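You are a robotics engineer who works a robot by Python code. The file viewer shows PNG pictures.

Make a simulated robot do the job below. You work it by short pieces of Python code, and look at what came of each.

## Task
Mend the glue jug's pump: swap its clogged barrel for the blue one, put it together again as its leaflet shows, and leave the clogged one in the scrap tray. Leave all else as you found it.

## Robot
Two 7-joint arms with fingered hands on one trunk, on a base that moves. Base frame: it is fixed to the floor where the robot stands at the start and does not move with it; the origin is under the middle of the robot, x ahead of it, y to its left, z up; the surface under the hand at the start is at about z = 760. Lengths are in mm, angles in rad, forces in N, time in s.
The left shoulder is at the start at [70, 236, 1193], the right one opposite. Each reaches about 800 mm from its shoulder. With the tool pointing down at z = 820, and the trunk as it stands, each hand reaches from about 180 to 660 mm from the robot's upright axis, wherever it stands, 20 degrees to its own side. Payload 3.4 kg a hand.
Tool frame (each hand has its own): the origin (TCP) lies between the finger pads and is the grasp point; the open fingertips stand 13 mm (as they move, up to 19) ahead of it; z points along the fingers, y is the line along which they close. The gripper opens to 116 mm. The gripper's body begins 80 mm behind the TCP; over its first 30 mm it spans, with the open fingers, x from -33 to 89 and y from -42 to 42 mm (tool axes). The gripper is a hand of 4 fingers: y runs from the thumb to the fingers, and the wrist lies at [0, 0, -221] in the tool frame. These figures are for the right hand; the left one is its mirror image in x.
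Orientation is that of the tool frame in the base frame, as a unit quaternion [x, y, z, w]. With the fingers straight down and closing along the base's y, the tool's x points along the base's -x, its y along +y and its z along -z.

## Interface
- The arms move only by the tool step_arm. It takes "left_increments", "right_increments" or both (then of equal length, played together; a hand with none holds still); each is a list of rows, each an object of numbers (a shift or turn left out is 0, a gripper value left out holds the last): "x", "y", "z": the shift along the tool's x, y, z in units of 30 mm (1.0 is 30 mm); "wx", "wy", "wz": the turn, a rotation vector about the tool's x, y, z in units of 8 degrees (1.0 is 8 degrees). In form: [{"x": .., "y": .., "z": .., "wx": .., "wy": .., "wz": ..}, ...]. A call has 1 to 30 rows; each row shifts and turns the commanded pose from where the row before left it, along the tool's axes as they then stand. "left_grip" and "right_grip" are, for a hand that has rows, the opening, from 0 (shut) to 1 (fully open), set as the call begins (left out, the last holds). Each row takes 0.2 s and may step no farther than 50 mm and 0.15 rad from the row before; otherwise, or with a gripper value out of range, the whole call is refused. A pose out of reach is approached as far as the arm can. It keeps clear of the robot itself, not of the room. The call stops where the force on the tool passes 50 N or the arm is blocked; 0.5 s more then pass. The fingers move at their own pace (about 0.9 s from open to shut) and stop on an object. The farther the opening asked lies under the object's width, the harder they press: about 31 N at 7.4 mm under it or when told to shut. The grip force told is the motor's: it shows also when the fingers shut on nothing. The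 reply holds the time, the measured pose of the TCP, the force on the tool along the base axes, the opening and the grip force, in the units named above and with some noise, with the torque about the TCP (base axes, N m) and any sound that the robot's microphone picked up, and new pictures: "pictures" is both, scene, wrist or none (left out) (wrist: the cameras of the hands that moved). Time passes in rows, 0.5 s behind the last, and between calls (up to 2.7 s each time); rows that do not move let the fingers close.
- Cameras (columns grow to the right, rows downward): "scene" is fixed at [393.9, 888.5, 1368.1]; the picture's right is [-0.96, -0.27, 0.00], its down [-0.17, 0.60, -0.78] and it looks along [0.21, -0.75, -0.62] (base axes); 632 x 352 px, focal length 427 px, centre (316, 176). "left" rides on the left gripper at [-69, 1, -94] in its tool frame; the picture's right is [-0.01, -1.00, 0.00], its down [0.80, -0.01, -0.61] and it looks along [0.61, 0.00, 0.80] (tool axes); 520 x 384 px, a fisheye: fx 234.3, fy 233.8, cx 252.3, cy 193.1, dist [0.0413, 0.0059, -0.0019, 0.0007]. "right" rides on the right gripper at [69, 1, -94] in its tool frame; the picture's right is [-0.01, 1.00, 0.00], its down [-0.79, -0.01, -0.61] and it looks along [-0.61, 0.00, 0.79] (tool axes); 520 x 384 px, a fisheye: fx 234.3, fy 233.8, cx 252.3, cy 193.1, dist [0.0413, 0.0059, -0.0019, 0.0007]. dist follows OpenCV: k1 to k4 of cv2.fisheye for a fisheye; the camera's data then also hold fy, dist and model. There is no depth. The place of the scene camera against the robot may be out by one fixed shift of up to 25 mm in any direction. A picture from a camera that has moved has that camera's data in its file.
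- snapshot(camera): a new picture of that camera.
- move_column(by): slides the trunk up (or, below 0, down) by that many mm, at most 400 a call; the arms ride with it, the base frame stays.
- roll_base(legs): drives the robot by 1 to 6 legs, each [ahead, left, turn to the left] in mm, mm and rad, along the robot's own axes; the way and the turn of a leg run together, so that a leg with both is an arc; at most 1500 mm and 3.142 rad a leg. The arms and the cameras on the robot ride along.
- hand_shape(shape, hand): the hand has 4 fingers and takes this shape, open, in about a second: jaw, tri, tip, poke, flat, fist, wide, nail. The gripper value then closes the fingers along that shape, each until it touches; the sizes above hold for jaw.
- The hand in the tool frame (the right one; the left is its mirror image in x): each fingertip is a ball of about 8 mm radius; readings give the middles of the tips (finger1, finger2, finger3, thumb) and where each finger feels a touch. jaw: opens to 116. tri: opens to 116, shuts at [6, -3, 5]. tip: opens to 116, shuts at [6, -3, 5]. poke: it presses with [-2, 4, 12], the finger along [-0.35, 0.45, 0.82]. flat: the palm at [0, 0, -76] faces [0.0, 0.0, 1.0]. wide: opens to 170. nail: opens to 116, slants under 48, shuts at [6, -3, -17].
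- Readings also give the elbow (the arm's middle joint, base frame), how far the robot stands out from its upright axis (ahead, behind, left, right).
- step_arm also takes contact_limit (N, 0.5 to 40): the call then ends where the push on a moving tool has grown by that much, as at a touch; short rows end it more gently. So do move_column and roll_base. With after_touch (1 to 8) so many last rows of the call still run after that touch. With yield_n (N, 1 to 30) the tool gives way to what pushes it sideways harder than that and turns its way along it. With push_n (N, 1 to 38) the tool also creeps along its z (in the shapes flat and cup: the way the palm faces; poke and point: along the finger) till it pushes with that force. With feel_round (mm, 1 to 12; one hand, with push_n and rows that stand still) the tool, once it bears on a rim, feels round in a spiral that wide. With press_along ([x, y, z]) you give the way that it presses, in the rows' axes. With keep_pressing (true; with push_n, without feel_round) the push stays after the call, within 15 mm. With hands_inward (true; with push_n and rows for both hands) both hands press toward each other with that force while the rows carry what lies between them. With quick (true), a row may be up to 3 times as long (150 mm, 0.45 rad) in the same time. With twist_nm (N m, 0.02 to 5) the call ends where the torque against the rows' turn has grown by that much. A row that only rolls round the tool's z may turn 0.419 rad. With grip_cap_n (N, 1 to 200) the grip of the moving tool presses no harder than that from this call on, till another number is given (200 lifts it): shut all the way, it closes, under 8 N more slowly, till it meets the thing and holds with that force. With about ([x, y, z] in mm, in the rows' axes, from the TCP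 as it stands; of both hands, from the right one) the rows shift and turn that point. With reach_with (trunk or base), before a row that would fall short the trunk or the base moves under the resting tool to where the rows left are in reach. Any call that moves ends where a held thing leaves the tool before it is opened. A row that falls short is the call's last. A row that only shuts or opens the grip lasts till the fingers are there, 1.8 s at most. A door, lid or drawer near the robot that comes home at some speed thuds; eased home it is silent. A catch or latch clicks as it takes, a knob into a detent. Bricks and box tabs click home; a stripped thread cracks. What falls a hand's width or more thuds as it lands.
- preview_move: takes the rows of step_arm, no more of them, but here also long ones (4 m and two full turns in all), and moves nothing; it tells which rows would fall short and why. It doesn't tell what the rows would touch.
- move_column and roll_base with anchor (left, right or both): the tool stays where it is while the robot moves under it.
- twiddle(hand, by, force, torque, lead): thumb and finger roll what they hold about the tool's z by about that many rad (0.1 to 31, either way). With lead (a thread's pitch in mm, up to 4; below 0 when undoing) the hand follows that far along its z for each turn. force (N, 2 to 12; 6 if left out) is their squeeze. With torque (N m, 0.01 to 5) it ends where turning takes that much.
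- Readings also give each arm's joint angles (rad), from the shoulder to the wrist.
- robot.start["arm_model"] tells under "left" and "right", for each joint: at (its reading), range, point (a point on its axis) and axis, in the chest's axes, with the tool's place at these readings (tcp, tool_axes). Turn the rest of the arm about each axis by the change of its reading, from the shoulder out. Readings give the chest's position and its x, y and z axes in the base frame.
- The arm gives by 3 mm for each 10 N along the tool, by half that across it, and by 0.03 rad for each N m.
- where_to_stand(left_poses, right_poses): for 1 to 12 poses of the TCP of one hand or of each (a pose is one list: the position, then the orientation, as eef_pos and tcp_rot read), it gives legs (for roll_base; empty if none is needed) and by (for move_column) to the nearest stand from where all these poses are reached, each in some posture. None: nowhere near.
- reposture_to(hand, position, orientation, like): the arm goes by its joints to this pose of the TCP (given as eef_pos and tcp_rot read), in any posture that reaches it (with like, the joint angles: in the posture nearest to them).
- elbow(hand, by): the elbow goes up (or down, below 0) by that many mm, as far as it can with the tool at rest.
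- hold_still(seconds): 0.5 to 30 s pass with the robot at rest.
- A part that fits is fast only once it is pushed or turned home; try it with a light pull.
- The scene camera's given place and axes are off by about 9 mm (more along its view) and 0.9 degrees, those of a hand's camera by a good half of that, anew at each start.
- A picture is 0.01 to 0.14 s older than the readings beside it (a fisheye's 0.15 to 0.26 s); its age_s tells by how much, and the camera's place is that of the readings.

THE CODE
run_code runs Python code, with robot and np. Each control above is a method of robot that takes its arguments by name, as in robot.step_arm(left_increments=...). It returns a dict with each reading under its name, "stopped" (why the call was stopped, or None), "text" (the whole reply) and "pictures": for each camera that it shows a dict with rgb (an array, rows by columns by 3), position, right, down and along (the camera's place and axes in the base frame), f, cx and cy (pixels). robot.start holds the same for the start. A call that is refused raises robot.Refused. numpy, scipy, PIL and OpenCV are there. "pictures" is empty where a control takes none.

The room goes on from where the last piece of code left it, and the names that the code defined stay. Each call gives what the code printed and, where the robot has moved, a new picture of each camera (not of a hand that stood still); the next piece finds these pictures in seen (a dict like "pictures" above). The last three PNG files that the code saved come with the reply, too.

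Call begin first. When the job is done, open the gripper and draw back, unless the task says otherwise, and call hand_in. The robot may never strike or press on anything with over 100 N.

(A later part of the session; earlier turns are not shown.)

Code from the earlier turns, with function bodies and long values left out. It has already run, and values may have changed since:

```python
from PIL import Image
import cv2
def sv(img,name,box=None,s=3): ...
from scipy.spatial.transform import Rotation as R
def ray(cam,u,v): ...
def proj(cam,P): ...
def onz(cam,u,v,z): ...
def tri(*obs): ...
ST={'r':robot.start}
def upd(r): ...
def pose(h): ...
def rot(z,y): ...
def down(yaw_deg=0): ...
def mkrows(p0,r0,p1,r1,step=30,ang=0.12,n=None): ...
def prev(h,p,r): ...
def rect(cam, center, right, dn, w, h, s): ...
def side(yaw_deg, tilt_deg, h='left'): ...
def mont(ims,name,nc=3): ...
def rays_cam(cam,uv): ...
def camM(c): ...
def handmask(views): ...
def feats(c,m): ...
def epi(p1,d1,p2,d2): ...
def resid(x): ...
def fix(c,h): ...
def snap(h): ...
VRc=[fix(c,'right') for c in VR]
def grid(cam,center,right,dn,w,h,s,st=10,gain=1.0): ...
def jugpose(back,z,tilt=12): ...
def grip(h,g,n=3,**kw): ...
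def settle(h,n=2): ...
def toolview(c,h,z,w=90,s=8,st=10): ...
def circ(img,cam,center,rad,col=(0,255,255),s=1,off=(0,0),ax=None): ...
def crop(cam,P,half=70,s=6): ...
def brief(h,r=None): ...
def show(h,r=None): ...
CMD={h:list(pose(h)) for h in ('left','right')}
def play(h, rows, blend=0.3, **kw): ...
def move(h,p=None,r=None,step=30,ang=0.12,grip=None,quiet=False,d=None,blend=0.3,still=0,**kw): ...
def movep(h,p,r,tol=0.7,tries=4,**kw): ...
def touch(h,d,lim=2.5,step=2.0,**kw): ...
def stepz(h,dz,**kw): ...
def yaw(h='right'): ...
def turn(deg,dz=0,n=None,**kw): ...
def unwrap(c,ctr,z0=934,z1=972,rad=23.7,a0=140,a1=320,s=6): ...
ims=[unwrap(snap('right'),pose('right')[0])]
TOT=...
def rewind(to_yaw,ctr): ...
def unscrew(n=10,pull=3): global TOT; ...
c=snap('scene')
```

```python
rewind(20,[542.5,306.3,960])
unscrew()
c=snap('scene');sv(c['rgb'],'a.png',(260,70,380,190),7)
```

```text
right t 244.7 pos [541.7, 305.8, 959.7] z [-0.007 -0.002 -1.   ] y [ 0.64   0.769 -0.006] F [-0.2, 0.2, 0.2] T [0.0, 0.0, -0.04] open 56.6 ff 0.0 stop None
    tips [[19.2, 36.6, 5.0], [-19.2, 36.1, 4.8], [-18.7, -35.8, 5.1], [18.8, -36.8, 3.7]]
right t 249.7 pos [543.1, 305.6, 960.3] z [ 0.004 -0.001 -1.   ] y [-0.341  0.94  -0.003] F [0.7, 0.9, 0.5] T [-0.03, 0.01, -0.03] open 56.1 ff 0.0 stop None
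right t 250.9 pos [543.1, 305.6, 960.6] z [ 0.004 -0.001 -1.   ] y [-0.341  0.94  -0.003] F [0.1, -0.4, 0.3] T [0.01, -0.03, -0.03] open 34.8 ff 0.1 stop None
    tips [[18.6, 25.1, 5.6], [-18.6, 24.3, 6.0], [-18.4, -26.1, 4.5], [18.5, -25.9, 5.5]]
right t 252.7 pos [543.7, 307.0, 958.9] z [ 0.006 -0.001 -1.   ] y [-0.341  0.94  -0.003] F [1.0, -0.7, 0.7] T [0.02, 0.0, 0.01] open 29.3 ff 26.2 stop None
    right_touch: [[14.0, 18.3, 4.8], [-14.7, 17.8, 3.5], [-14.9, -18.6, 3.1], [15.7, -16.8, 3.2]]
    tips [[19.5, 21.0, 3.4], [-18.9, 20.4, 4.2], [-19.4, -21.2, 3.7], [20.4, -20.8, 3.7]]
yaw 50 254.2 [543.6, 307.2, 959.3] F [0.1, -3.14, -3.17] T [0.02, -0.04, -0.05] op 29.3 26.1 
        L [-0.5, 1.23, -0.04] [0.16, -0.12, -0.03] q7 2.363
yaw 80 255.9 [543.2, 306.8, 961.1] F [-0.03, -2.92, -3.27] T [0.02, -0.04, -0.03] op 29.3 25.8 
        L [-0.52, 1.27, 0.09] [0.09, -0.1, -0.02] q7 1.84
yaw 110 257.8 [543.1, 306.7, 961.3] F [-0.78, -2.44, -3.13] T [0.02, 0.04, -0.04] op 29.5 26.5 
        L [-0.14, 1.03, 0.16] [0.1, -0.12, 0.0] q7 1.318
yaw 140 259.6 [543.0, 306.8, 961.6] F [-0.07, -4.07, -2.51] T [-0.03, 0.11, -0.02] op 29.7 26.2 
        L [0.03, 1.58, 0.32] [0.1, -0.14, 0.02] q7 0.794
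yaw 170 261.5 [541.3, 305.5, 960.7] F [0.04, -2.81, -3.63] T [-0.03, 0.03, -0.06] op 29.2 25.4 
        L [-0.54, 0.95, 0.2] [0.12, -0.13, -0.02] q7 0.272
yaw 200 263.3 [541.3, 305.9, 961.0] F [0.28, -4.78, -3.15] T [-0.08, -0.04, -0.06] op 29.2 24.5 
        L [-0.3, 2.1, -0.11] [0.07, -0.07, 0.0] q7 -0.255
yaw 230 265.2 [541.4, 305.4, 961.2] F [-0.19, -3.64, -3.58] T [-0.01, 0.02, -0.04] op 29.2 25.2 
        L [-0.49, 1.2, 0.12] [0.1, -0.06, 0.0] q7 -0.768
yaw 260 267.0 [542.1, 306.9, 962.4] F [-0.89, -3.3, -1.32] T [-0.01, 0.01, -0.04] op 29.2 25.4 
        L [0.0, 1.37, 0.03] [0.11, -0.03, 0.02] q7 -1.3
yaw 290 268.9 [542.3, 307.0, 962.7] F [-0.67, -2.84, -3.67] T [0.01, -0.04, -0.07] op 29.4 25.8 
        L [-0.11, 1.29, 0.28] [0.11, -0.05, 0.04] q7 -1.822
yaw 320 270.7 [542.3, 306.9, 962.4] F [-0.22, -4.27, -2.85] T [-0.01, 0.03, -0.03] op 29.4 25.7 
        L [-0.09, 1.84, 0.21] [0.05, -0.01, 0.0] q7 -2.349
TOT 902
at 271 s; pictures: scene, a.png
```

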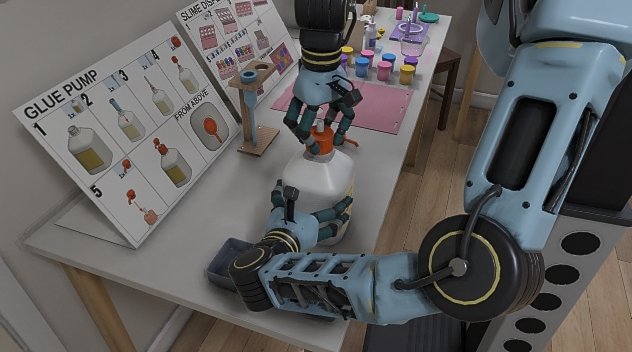

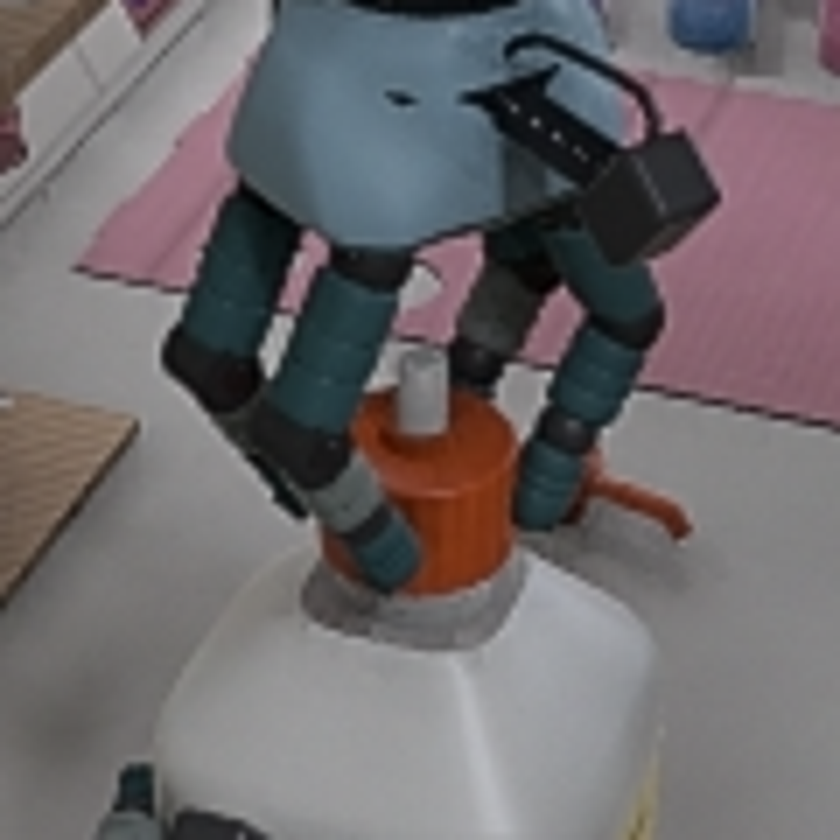

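```python
up=0
for i in range(3):
    r=stepz('right',-1.2);up+=1.2
    if r['right_mean force'][2]<-7:break
if r['right_mean force'][2]<-5:
    stepz('right',up+0.8)
    rewind(20,[542.5,306.3,962.5])
    unscrew()
c=snap('scene');sv(c['rgb'],'a.png',(260,70,380,190),7)
```

```text
272.0 [542.3, 306.9, 962.4] F [0.24, -4.71, -2.55] T [0.0, -0.01, -0.02] op 29.4 25.6 
273.2 [542.2, 306.5, 962.5] F [1.28, -3.24, -5.8] T [0.02, -0.02, -0.02] op 29.4 25.6 
274.5 [542.2, 307.2, 962.8] F [2.4, -2.66, -10.36] T [-0.03, -0.01, 0.0] op 29.4 25.2 
275.7 [542.3, 306.6, 962.2] F [-0.33, -4.94, -0.58] T [0.0, 0.02, -0.04] op 29.5 26.2 
right t 278.2 pos [542.3, 306.8, 962.0] z [ 0.002 -0.005 -1.   ] y [ 0.641  0.767 -0.002] F [-0.3, -1.1, 1.2] T [0.01, 0.0, 0.01] open 56.0 ff 0.1 stop None
    tips [[18.8, 36.0, 4.5], [-18.6, 36.1, 4.3], [-19.5, -35.5, 3.6], [18.7, -36.3, 5.4]]
right t 283.3 pos [542.6, 306.8, 962.2] z [-0.003  0.006 -1.   ] y [-0.345  0.939  0.006] F [-0.1, -0.6, 1.3] T [0.03, 0.02, 0.01] open 56.0 ff 0.1 stop None
right t 284.9 pos [542.5, 307.0, 962.4] z [-0.005  0.005 -1.   ] y [-0.341  0.94   0.007] F [0.5, 0.5, 1.5] T [0.01, 0.0, -0.02] open 35.1 ff 1.8 stop None
    right_touch: [[15.7, 17.7, 3.8], [-13.7, 16.8, 4.1], [-14.5, -18.2, 4.4], [14.6, -20.3, 4.2]]
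    tips [[18.4, 23.6, 3.8], [-18.8, 23.1, 3.3], [-18.6, -24.4, 4.8], [19.4, -25.1, 3.8]]
right t 285.9 pos [544.3, 307.2, 960.7] z [-0.005  0.005 -1.   ] y [-0.343  0.939  0.007] F [1.5, 1.7, -1.0] T [0.06, -0.01, 0.04] open 32.3 ff 30.7 stop None
    right_touch: [[15.1, 18.4, 3.5], [-15.5, 16.4, 2.9], [-14.7, -17.8, 3.5], [16.5, -17.7, 3.1]]
    tips [[18.9, 22.2, 4.6], [-19.0, 20.4, 2.1], [-19.1, -20.6, 4.1], [20.0, -22.7, 3.7]]
yaw 50 287.5 [543.3, 307.3, 961.8] F [1.57, 4.41, 0.2] T [0.01, 0.04, -0.04] op 32.3 31.1 
        L [-0.17, 0.0, 0.7] [0.1, -0.11, 0.01] q7 2.361
yaw 80 288.8 [542.2, 307.9, 961.3] F [-1.57, 3.91, 0.45] T [0.0, 0.07, -0.03] op 32.3 30.8 
        L [0.26, 0.37, -0.33] [0.08, -0.07, 0.01] q7 1.841
yaw 110 290.5 [542.3, 306.6, 962.2] F [-3.32, 2.51, -2.53] T [-0.05, 0.09, -0.07] op 32.5 30.8 
        L [0.52, 0.3, -0.22] [0.11, -0.08, 0.06] q7 1.319
yaw 140 292.4 [542.0, 306.1, 962.5] F [-2.88, -0.85, -2.18] T [-0.09, 0.08, -0.02] op 32.6 30.9 
        L [0.56, 0.95, 0.04] [0.11, -0.05, 0.05] q7 0.801
yaw 170 294.2 [541.1, 305.9, 963.3] F [-3.65, -1.77, -2.67] T [-0.08, 0.05, -0.03] op 32.4 30.9 
        L [0.34, 1.69, -0.09] [0.12, -0.04, 0.05] q7 0.271
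yaw 200 296.1 [541.5, 305.0, 965.0] F [-2.36, -1.86, -0.38] T [0.01, 0.04, 0.01] op 32.4 31.3 
        L [0.79, 1.27, 0.2] [0.13, -0.08, 0.04] q7 -0.248
yaw 230 297.9 [542.7, 306.1, 967.8] F [-0.74, -0.58, 1.0] T [-0.01, 0.02, -0.03] op 32.7 30.9 
        L [0.53, 1.45, 0.04] [0.11, -0.07, 0.06] q7 -0.777
TOT 1112
at 298 s; pictures: scene, right, a.png
```

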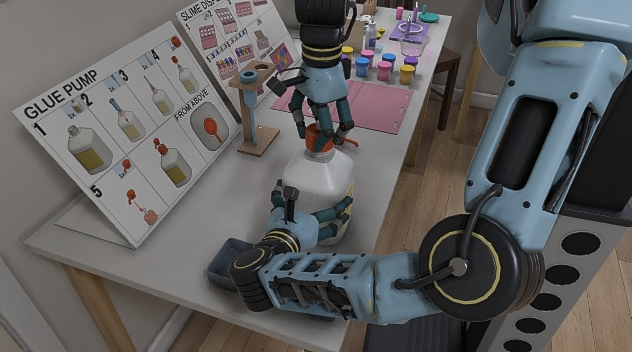

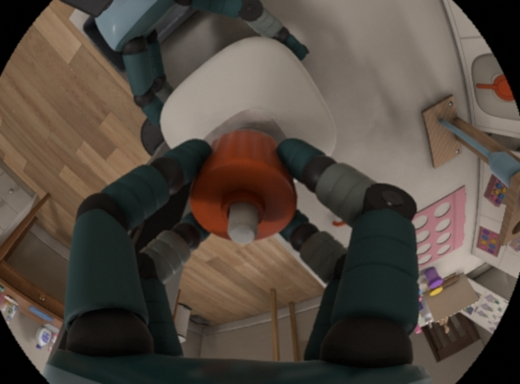

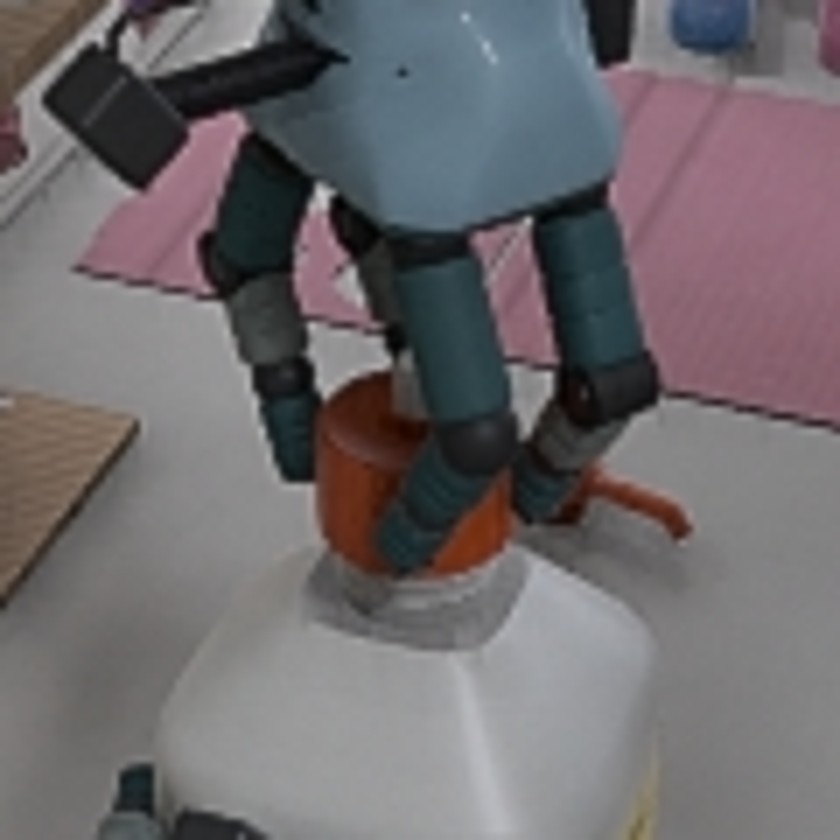

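```python
for i in range(6):
    r=stepz('right',-4)
    if r['right_mean force'][2]<-4:break
c=snap('scene');a=c['rgb']
if r['right_mean force'][2]>-4:
    move('right',d=[0,0,45],step=5,contact_limit=4)
c=snap('scene');mont([cv2.resize(x[50:190,260:380],None,fx=6,fy=6,interpolation=cv2.INTER_CUBIC) for x in (a,c['rgb'])],'a.png',2)
```

```text
299.2 [542.9, 306.5, 970.4] F [-0.21, -0.18, -0.1] T [-0.03, 0.01, 0.01] op 32.7 31.4 
300.4 [542.6, 306.1, 975.3] F [-0.13, -0.08, -0.06] T [0.03, 0.03, 0.0] op 33.4 30.8 
301.7 [542.0, 307.7, 979.0] F [-0.01, 0.0, -0.12] T [0.01, 0.0, 0.01] op 32.8 30.8 
302.9 [543.8, 306.5, 983.9] F [0.21, -0.13, -0.07] T [-0.02, 0.01, 0.0] op 32.8 31.5 
304.2 [542.1, 307.0, 986.4] F [-0.29, -0.04, -0.19] T [0.02, -0.02, -0.02] op 32.8 30.9 
305.4 [543.6, 307.4, 992.4] F [-0.1, -0.09, -0.27] T [-0.03, -0.02, 0.02] op 32.8 30.9 
right t 307.9 pos [542.4, 307.2, 1034.7] z [-0.002  0.004 -1.   ] y [ 0.764 -0.645 -0.004] F [0.5, -0.1, -0.1] T [-0.01, -0.01, 0.02] open 32.8 ff 31.4 stop None
    right_touch: [[16.0, 18.9, 3.9], [-15.6, 15.6, 3.2], [-15.2, -17.6, 3.4], [15.4, -18.8, 3.3]]
at 308 s; pictures: scene, right, a.png
```

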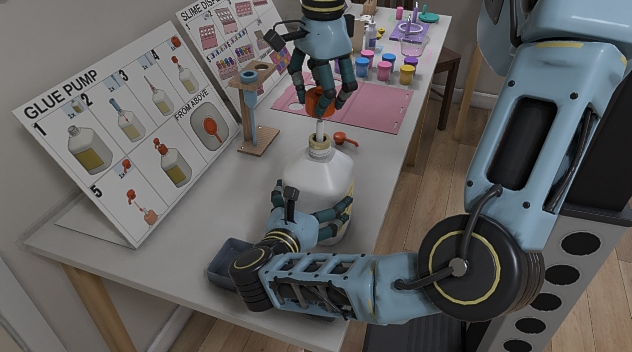

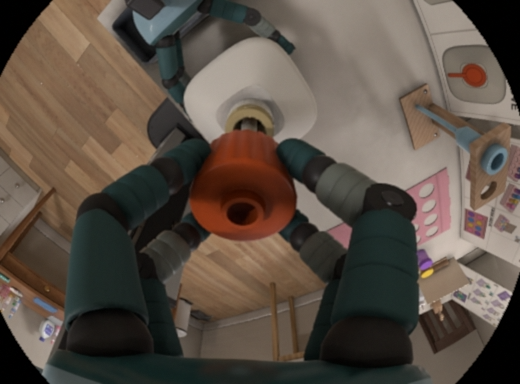

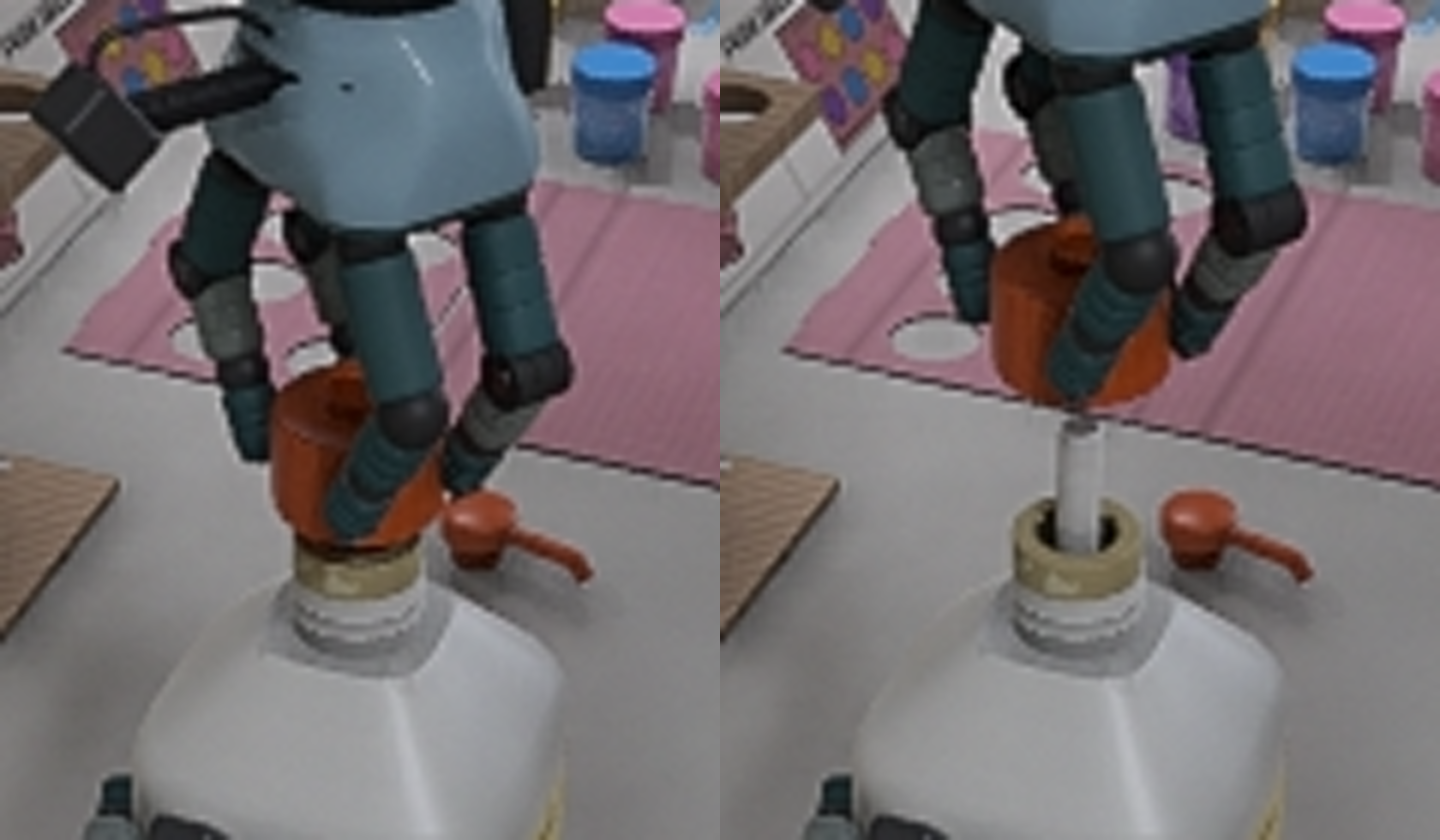

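```python
move('right',[560,150,1040],down(150),step=20,quiet=True)
move('right',[560,140,900],down(86),step=20,quiet=True)
move('right',[560,140,797],down(86),step=15)
r=touch('right',[0,0,-30],2.5,1.5)
r=settle('right',3);brief('right')
COLP=pose('right')[0]
```

```text
right t 315.8 pos [558.8, 140.2, 795.9] z [-0.004 -0.001 -1.   ] y [-0.998  0.069  0.004] F [-0.1, 0.3, -0.5] T [-0.02, 0.01, 0.03] open 32.8 ff 31.2 stop None
    right_touch: [[16.2, 18.5, 3.8], [-16.1, 13.9, 2.9], [-15.2, -18.3, 2.6], [16.2, -19.1, 2.8]]
right t 319.4 pos [559.7, 140.0, 777.3] z [-0.004 -0.001 -1.   ] y [-0.998  0.069  0.004] F [-1.0, -0.3, -0.9] T [0.02, -0.01, -0.03] open 32.7 ff 31.5 stop stopped in row 16 (right hand): the force on the tool changed by as much as was asked; the commanded pose now lies on the row's line, as far along as the tool got
    right_touch: [[16.5, 17.9, 4.0], [-15.8, 15.4, 2.9], [-15.9, -18.0, 3.4], [15.7, -20.1, 3.3]]
320.7 [559.7, 140.1, 777.5] F [-0.09, -0.1, -0.28] T [-0.02, 0.0, -0.01] op 32.7 31.3
at 321 s; pictures: scene, right
```

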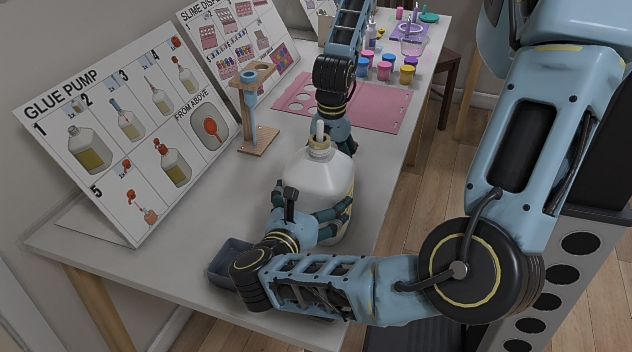

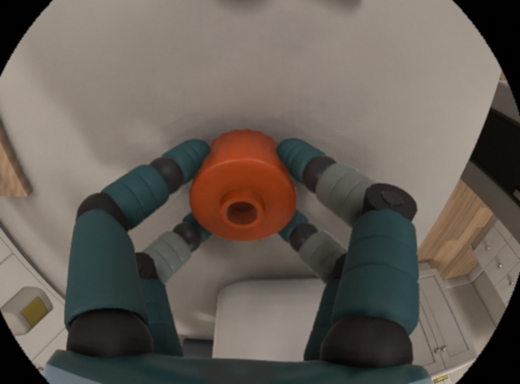

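```python
stepz('right',0.8)
grip('right',0.33,n=3);grip('right',0.5,n=2)
CMD['right']=list(pose('right'))
move('right',d=[0,0,60],step=15)
c=snap('right');a=grid(c,[560,140,794],[0,-1,0],[-1,0,0],90,90,6)
move('right',[560,160,1060],down(86),quiet=True)
move('right',[542,307,1060],down(86))
grip('left',0.68,n=3);grip('left',0.8,n=3);grip('left',1.0,n=3)
CMD['left']=list(pose('left'))
move('left',*jugpose(110,850),step=12)
upd(robot.hand_shape(shape='jaw',hand='left'))
move('left',[549,400,925],side(-94.5,-8))
settle('left')
cl=snap('left');cr=snap('right')
mont([a,grid(cr,[542,307,962],[0,-1,0],[-1,0,0],90,90,6),grid(cl,[542,307,960],[-1,0,0],[0,0,-1],90,90,6)],'a.png',3)
```

```text
321.9 [559.9, 140.3, 777.1] F [-0.01, 0.26, 0.53] T [-0.01, -0.01, 0.0] op 32.8 30.9 
right t 323.5 pos [560.0, 140.3, 777.5] z [-0.004 -0.001 -1.   ] y [-0.998  0.069  0.004] F [-0.5, -0.4, -0.4] T [0.0, -0.02, -0.03] open 39.1 ff 0.0 stop None
    right_touch: [[14.6, 19.2, 3.2], [-13.7, 15.4, 3.2], [-13.3, -19.5, 3.8], [15.5, -20.9, 2.8]]
    tips [[18.8, 25.3, 2.9], [-19.1, 21.7, 4.1], [-18.6, -23.8, 3.0], [19.0, -26.1, 3.6]]
right t 324.5 pos [560.0, 140.4, 777.6] z [-0.006  0.    -1.   ] y [-0.998  0.069  0.006] F [-0.5, -0.3, 0.7] T [0.01, 0.01, 0.0] open 58.0 ff 0.0 stop None
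    tips [[19.3, 37.2, 4.1], [-19.0, 37.0, 5.2], [-19.7, -38.3, 3.8], [18.7, -36.8, 3.2]]
right t 325.8 pos [558.5, 140.2, 838.2] z [ 0.  0. -1.] y [-0.998  0.069  0.   ] F [0.8, -0.6, 0.2] T [0.0, 0.0, 0.02] open 58.2 ff 0.0 stop None
right t 329.6 pos [540.1, 306.7, 1060.0] z [-0.    -0.003 -1.   ] y [-0.998  0.069 -0.   ] F [1.3, 0.1, -0.1] T [-0.02, -0.02, -0.03] open 58.2 ff 0.0 stop None
left t 330.3 pos [546.2, 341.9, 845.2] z [-0.072 -0.976 -0.207] y [ 0.997 -0.075  0.002] F [1.2, 0.9, -1.8] T [-0.01, -0.06, 0.05] open 114.6 ff 0.0 stop None
    left_touch: [[-19.4, 58.8, 6.7], [17.6, 56.5, 7.7], [18.1, -59.0, 8.3], [-19.3, -60.3, 5.7]]
    tips [[-19.0, 65.9, 4.5], [19.0, 63.1, 6.0], [18.5, -64.5, 4.9], [-19.6, -66.6, 5.0]]
left t 331.4 pos [546.7, 341.1, 844.8] z [-0.075 -0.976 -0.205] y [ 0.997 -0.077  0.002] F [-0.2, -0.9, -1.0] T [0.0, 0.0, 0.03] open 135.8 ff 0.1 stop None
    tips [[-18.3, 76.2, -0.6], [18.9, 76.4, -0.4], [19.0, -75.0, -1.9], [-19.2, -75.2, -1.0]]
left t 332.5 pos [546.7, 341.2, 844.7] z [-0.072 -0.976 -0.206] y [ 0.997 -0.074  0.001] F [0.6, 0.0, 0.6] T [0.0, 0.0, 0.01] open 169.8 ff 0.0 stop None
    tips [[-18.3, 93.4, -13.2], [18.6, 95.4, -14.3], [20.0, -94.3, -12.8], [-19.1, -95.4, -13.4]]
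left t 334.5 pos [548.0, 418.2, 850.0] z [-0.072 -0.976 -0.206] y [ 0.997 -0.074  0.001] F [0.7, -0.2, -0.1] T [0.01, -0.01, 0.02] open 169.9 ff 0.1 stop None
left t 336.7 pos [548.1, 400.3, 925.8] z [-0.082 -0.988  0.134] y [ 0.997 -0.082  0.003] F [0.2, 0.2, 0.3] T [0.02, 0.01, -0.02] open 115.6 ff 0.1 stop None
at 337 s; pictures: scene, right, left, a.png
```

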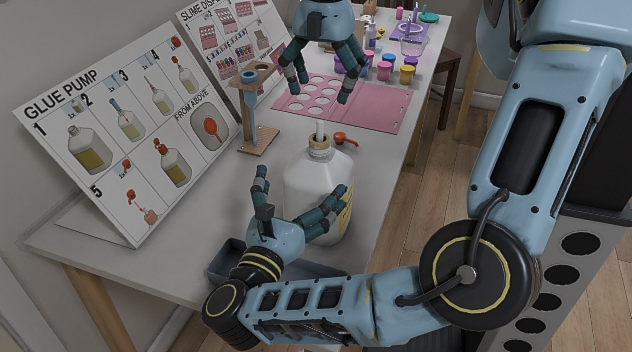

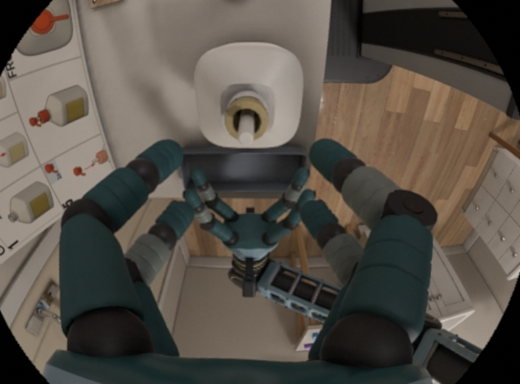

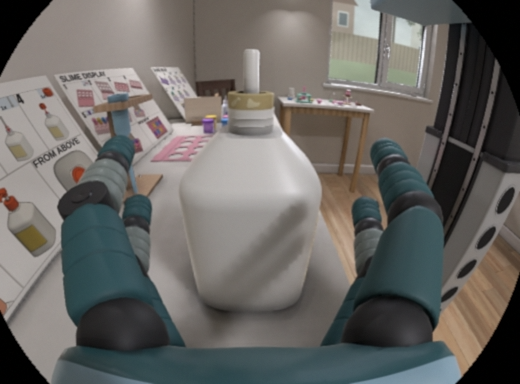

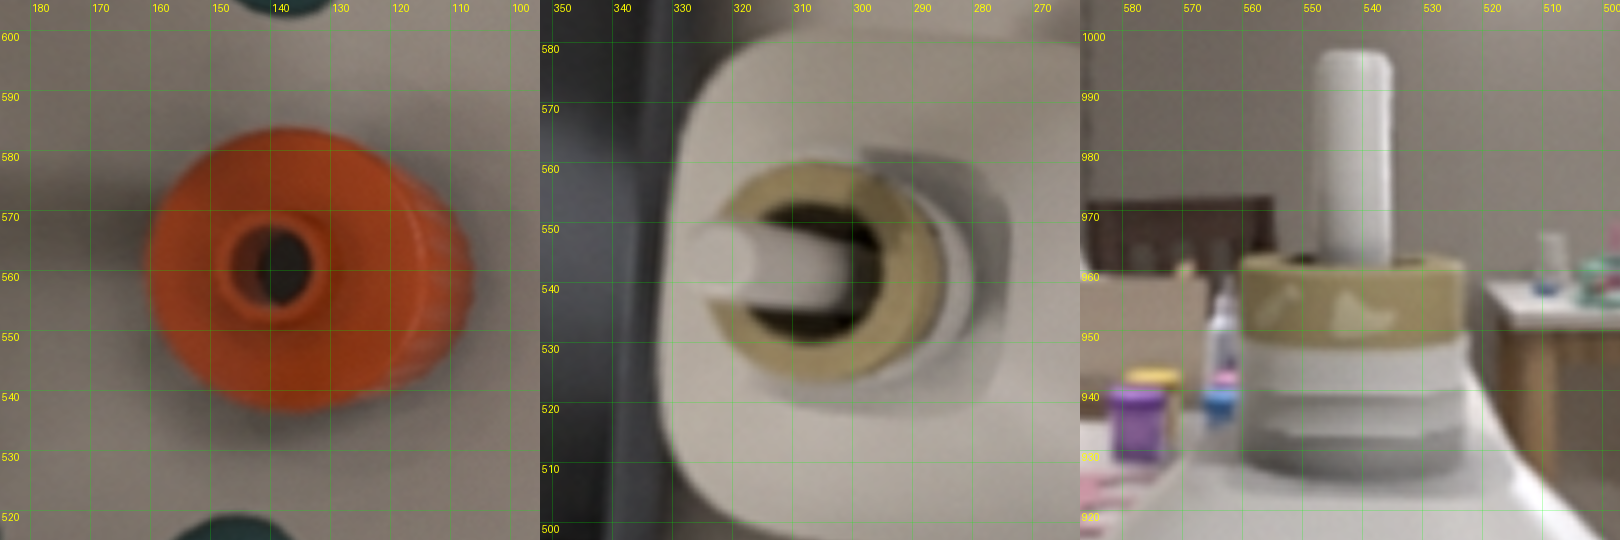

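```python
JA=np.array([541.6,306.7])
move('right',[*JA,1000],down(86),grip=0.36,step=15,quiet=True)
movep('right',[*JA,961.5],down(86),contact_limit=4,step=8)
cl=snap('left');cr=snap('right');a=[grid(cr,[542,307,962],[0,-1,0],[-1,0,0],90,90,6),grid(cl,[542,307,965],[-1,0,0],[0,0,-1],90,90,6)]
grip('right',0.2,n=3);grip('right',0.15,n=3);grip('right',0.11,n=3)
cl=snap('left');cr=snap('right')
mont(a+[grid(cr,[542,307,962],[0,-1,0],[-1,0,0],90,90,6),grid(cl,[542,307,965],[-1,0,0],[0,0,-1],90,90,6)],'a.png',2)
```

```text
right t 341.4 pos [542.0, 306.9, 961.4] z [ 0.004  0.001 -1.   ] y [-0.998  0.069 -0.004] F [-0.7, -0.1, 0.4] T [0.01, 0.03, 0.01] open 40.0 ff 0.0 stop None
right t 343.1 pos [542.0, 306.8, 961.4] z [ 0.001  0.001 -1.   ] y [-0.998  0.069 -0.001] F [-0.1, 0.0, -0.1] T [0.01, -0.01, -0.01] open 24.1 ff 0.1 stop None
    tips [[19.5, 20.9, 4.8], [-19.2, 19.0, 5.6], [-19.3, -20.5, 4.7], [18.6, -21.3, 5.9]]
right t 344.6 pos [542.0, 306.8, 961.3] z [ 0.001  0.001 -1.   ] y [-0.998  0.069 -0.001] F [0.1, 0.7, 0.3] T [0.0, -0.02, 0.02] open 19.3 ff 7.1 stop None
    right_touch: [[14.2, 9.2, 3.8], [-14.9, 10.3, 2.7], [-13.9, -10.9, 4.1], [15.5, -11.5, 3.8]]
    tips [[19.3, 13.6, 4.3], [-19.2, 14.2, 2.5], [-19.3, -14.7, 4.1], [19.2, -16.6, 3.9]]
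right t 345.8 pos [541.6, 307.0, 961.2] z [ 0.003  0.003 -1.   ] y [-0.998  0.069 -0.003] F [-0.6, 0.8, 0.4] T [0.05, 0.08, -0.01] open 19.3 ff 27.6 stop None
    right_touch: [[15.5, 8.8, 1.1], [-14.7, 8.2, 2.4], [-15.1, -10.7, 2.6], [17.3, -8.2, 0.0]]
    tips [[19.5, 12.5, 1.7], [-18.9, 12.1, 3.1], [-19.4, -12.9, 3.2], [21.0, -9.8, 0.9]]
at 346 s; pictures: scene, right, a.png
```

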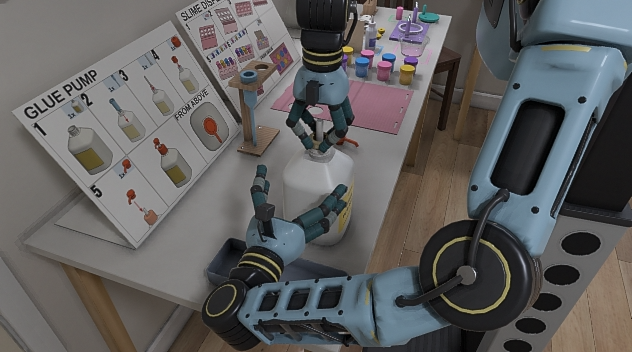

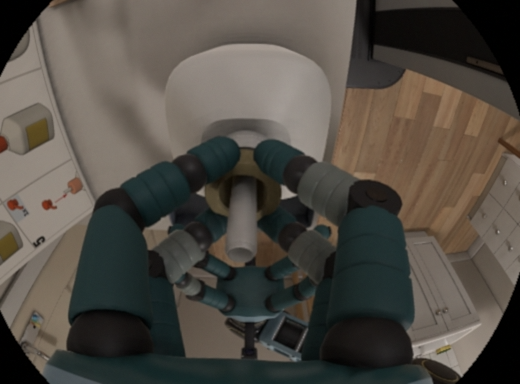

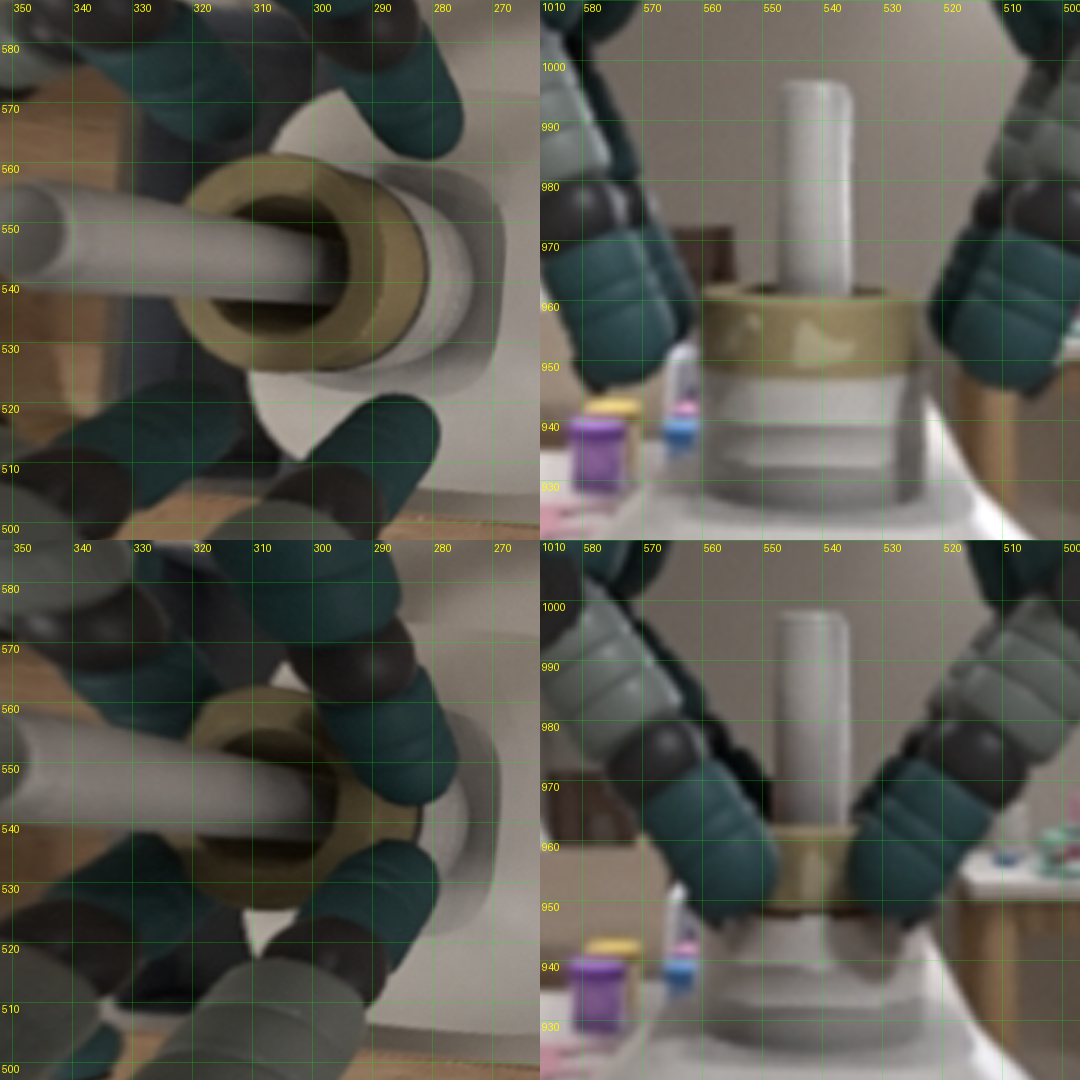

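```python
for i in range(3): stepz('right',-4)
print(ST['r'].get('right_touch'))
move('right',[*JA,1030],down(86),step=6,contact_limit=4)
cl=snap('left')
Image.fromarray(grid(cl,[542,307,985],[-1,0,0],[0,0,-1],110,130,6)).save('a.png')
```

```text
347.1 [543.1, 305.5, 964.8] F [-0.42, 0.82, -0.41] T [0.06, 0.03, -0.01] op 18.2 23.1 
348.1 [542.4, 306.7, 968.5] F [-0.17, 0.94, -0.31] T [0.09, 0.04, 0.0] op 18.2 23.0 
348.7 [542.3, 305.6, 972.3] F [-0.38, 0.72, -0.7] T [0.05, 0.04, -0.02] op 18.2 23.5 
[[14.5, 7.1, 1.7], [-15.7, 8.5, 2.8], [-14.7, -11.7, 3.1], [17.2, -8.9, 1.3]]
right t 351.5 pos [542.0, 304.9, 1030.1] z [ 0.004  0.001 -1.   ] y [-0.998  0.069 -0.004] F [-0.1, 0.4, -1.6] T [0.0, 0.05, 0.02] open 18.2 ff 22.6 stop None
    right_touch: [[14.2, 7.8, 1.7], [-14.7, 9.0, 3.0], [-14.1, -10.9, 2.9], [16.3, -8.2, 1.1]]
at 352 s; pictures: scene, right, a.png
```

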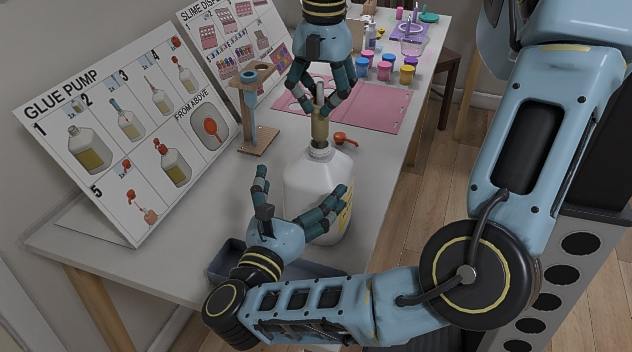

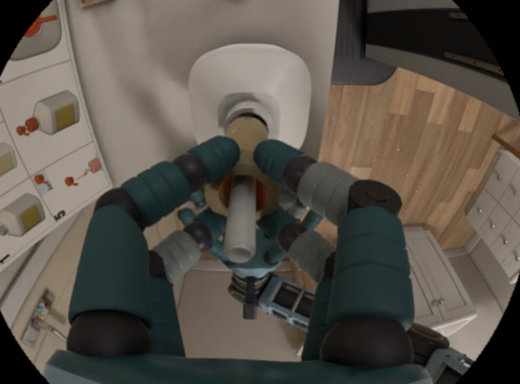

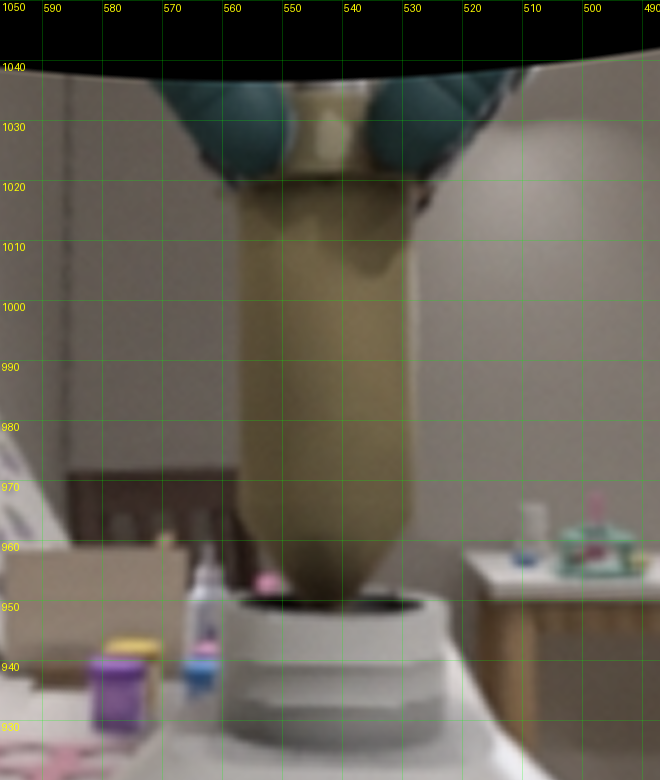

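```python
move('right',[*JA,1165],down(86),step=8,contact_limit=4)
settle('right')
cl=snap('left');cr=snap('right');cs=snap('scene')
p=pose('right')[0]
mont([grid(cl,[542,307,985],[-1,0,0],[0,0,-1],110,130,6),grid(cr,[542,307,985],[0,-1,0],[-1,0,0],110,130,6)],'a.png',2)
sv(cs['rgb'],'b.png',(260,0,380,190),5)
```

```text
right t 357.6 pos [541.3, 306.3, 1164.6] z [ 0.001  0.001 -1.   ] y [-0.998  0.069 -0.001] F [-0.3, -0.2, -0.1] T [0.0, -0.01, 0.02] open 18.2 ff 23.6 stop None
    right_touch: [[14.3, 8.6, 2.6], [-16.0, 8.5, 3.1], [-15.3, -10.8, 2.7], [15.5, -8.1, 1.4]]
at 358 s; pictures: scene, right, a.png, b.png
```

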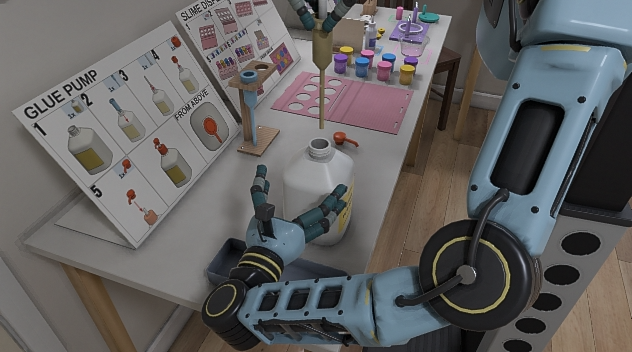

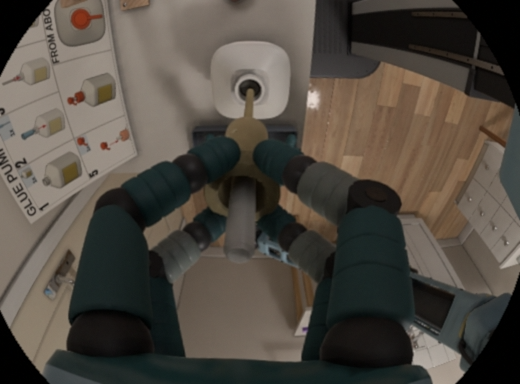

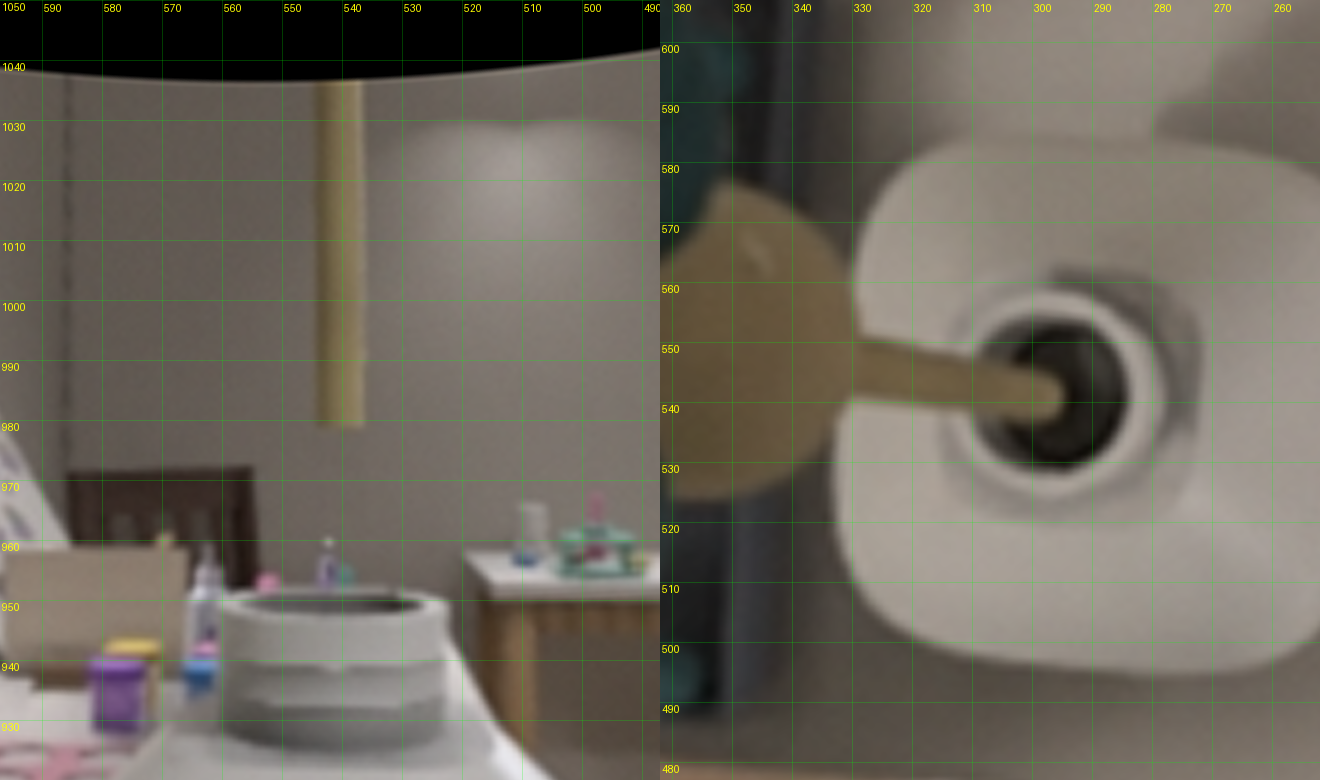

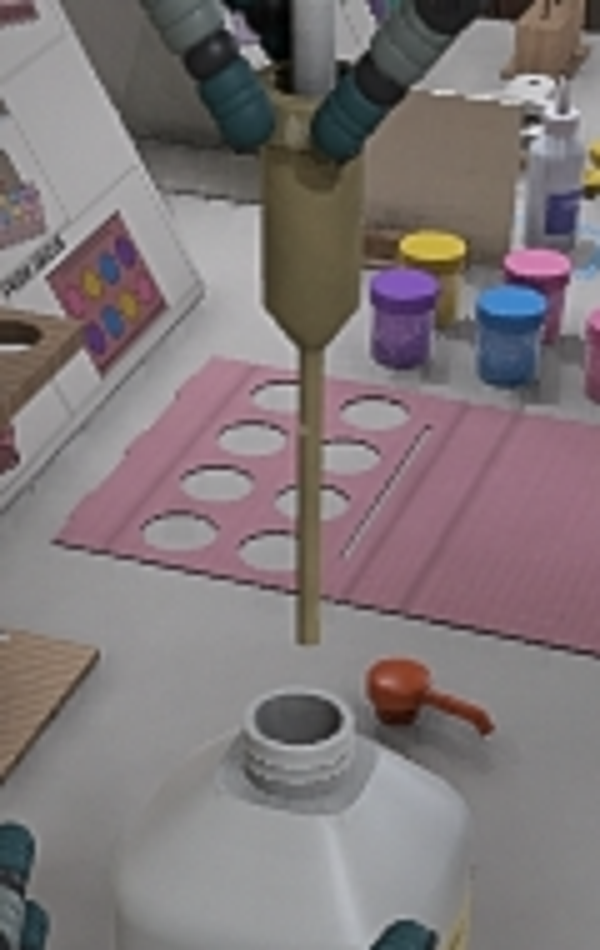

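```python
def pix(cam,P): return (cam,*proj(cam,P))
tip=tri(pix(cl,[540.3,307,979]),pix(cr,[541,299.3,985]));print(tip)
p,r=pose('right');TIPT=r.inv().apply(tip[0]-p);print(TIPT)
mont([grid(VRc[i],[748,80,948],[0,-1,0],[-1,0,0],120,70,6) for i in (12,13,14,15)],'a.png',2)
```

```text
(array([540.5, 300.7, 979.1]), [0.7, 0.7])
[  5.705   0.803 185.69 ]
at 358 s; pictures: a.png
```

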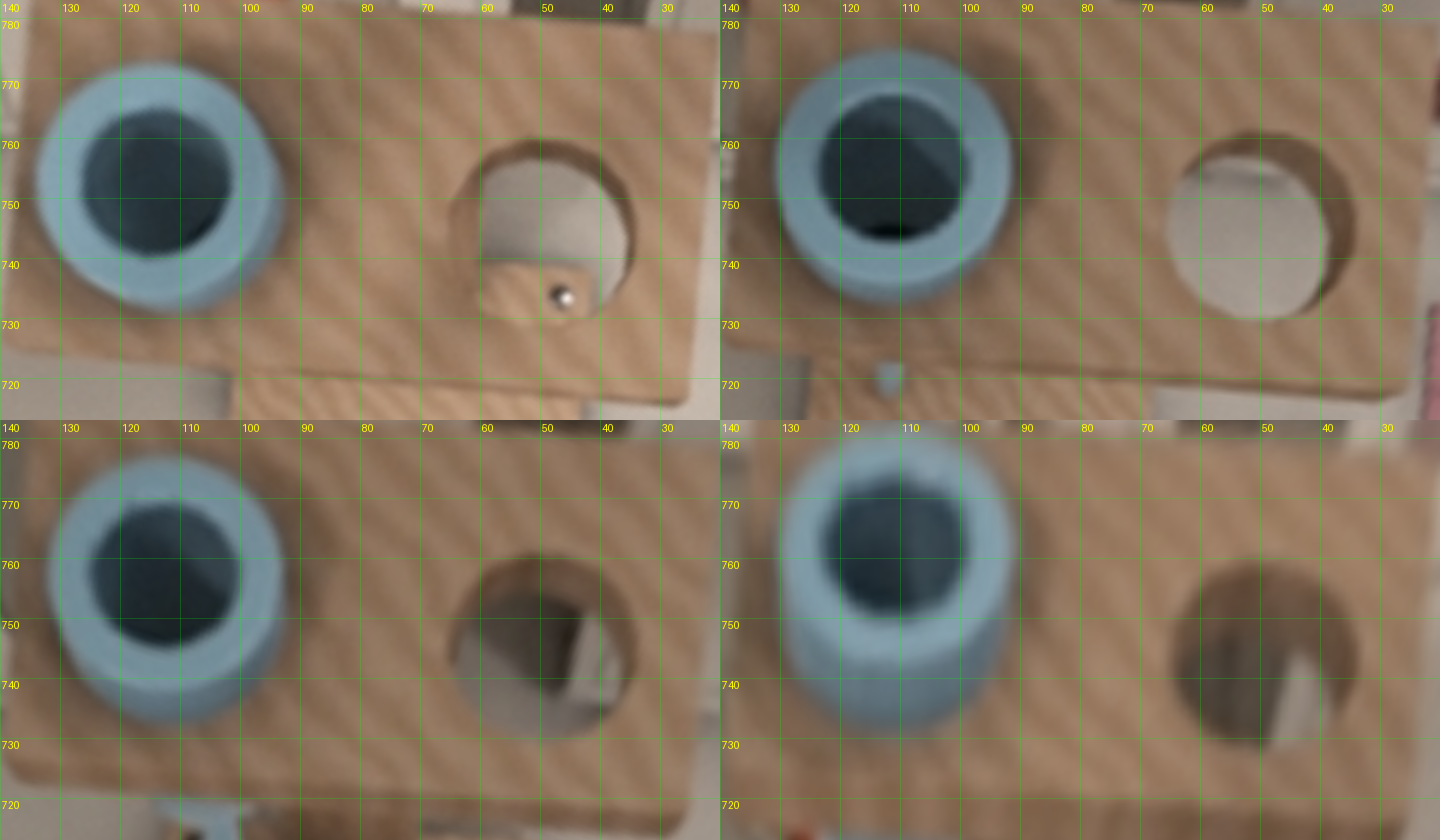

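```python
def plumb(yaw_deg,ax):
    a=np.array(ax,float);a/=np.linalg.norm(a);v=np.cross(a,[0,0,1])
    return down(yaw_deg)*R.from_rotvec(v)
HOLE=np.array([745,49.7]);BLUE=np.array([750.3,111.3])
rB=plumb(86,TIPT-[0,-0.5,0]);print(rB.apply(TIPT))
move('right',[660,60,1165],rB,step=15,quiet=True)
move('right',[*HOLE,1165],rB,step=12,quiet=True)
move('right',[*HOLE,1142],rB,step=6,still=2)
cr=snap('right');cs=snap('scene')
Image.fromarray(grid(cr,[745,60,948],[0,-1,0],[-1,0,0],110,90,7)).save('a.png')
sv(cs['rgb'],'b.png',(200,0,320,170),5)
```

```text
[   0.498   -0.036 -185.778]
right t 365.9 pos [744.3, 49.2, 1141.3] z [ 0.01   0.031 -0.999] y [-0.998  0.069 -0.007] F [0.4, 0.3, -0.6] T [0.01, -0.02, 0.0] open 18.2 ff 23.0 stop None
    right_touch: [[15.0, 7.9, 1.9], [-16.3, 7.7, 3.0], [-15.5, -11.9, 2.8], [16.0, -9.1, 0.7]]
at 366 s; pictures: scene, right, a.png, b.png
```

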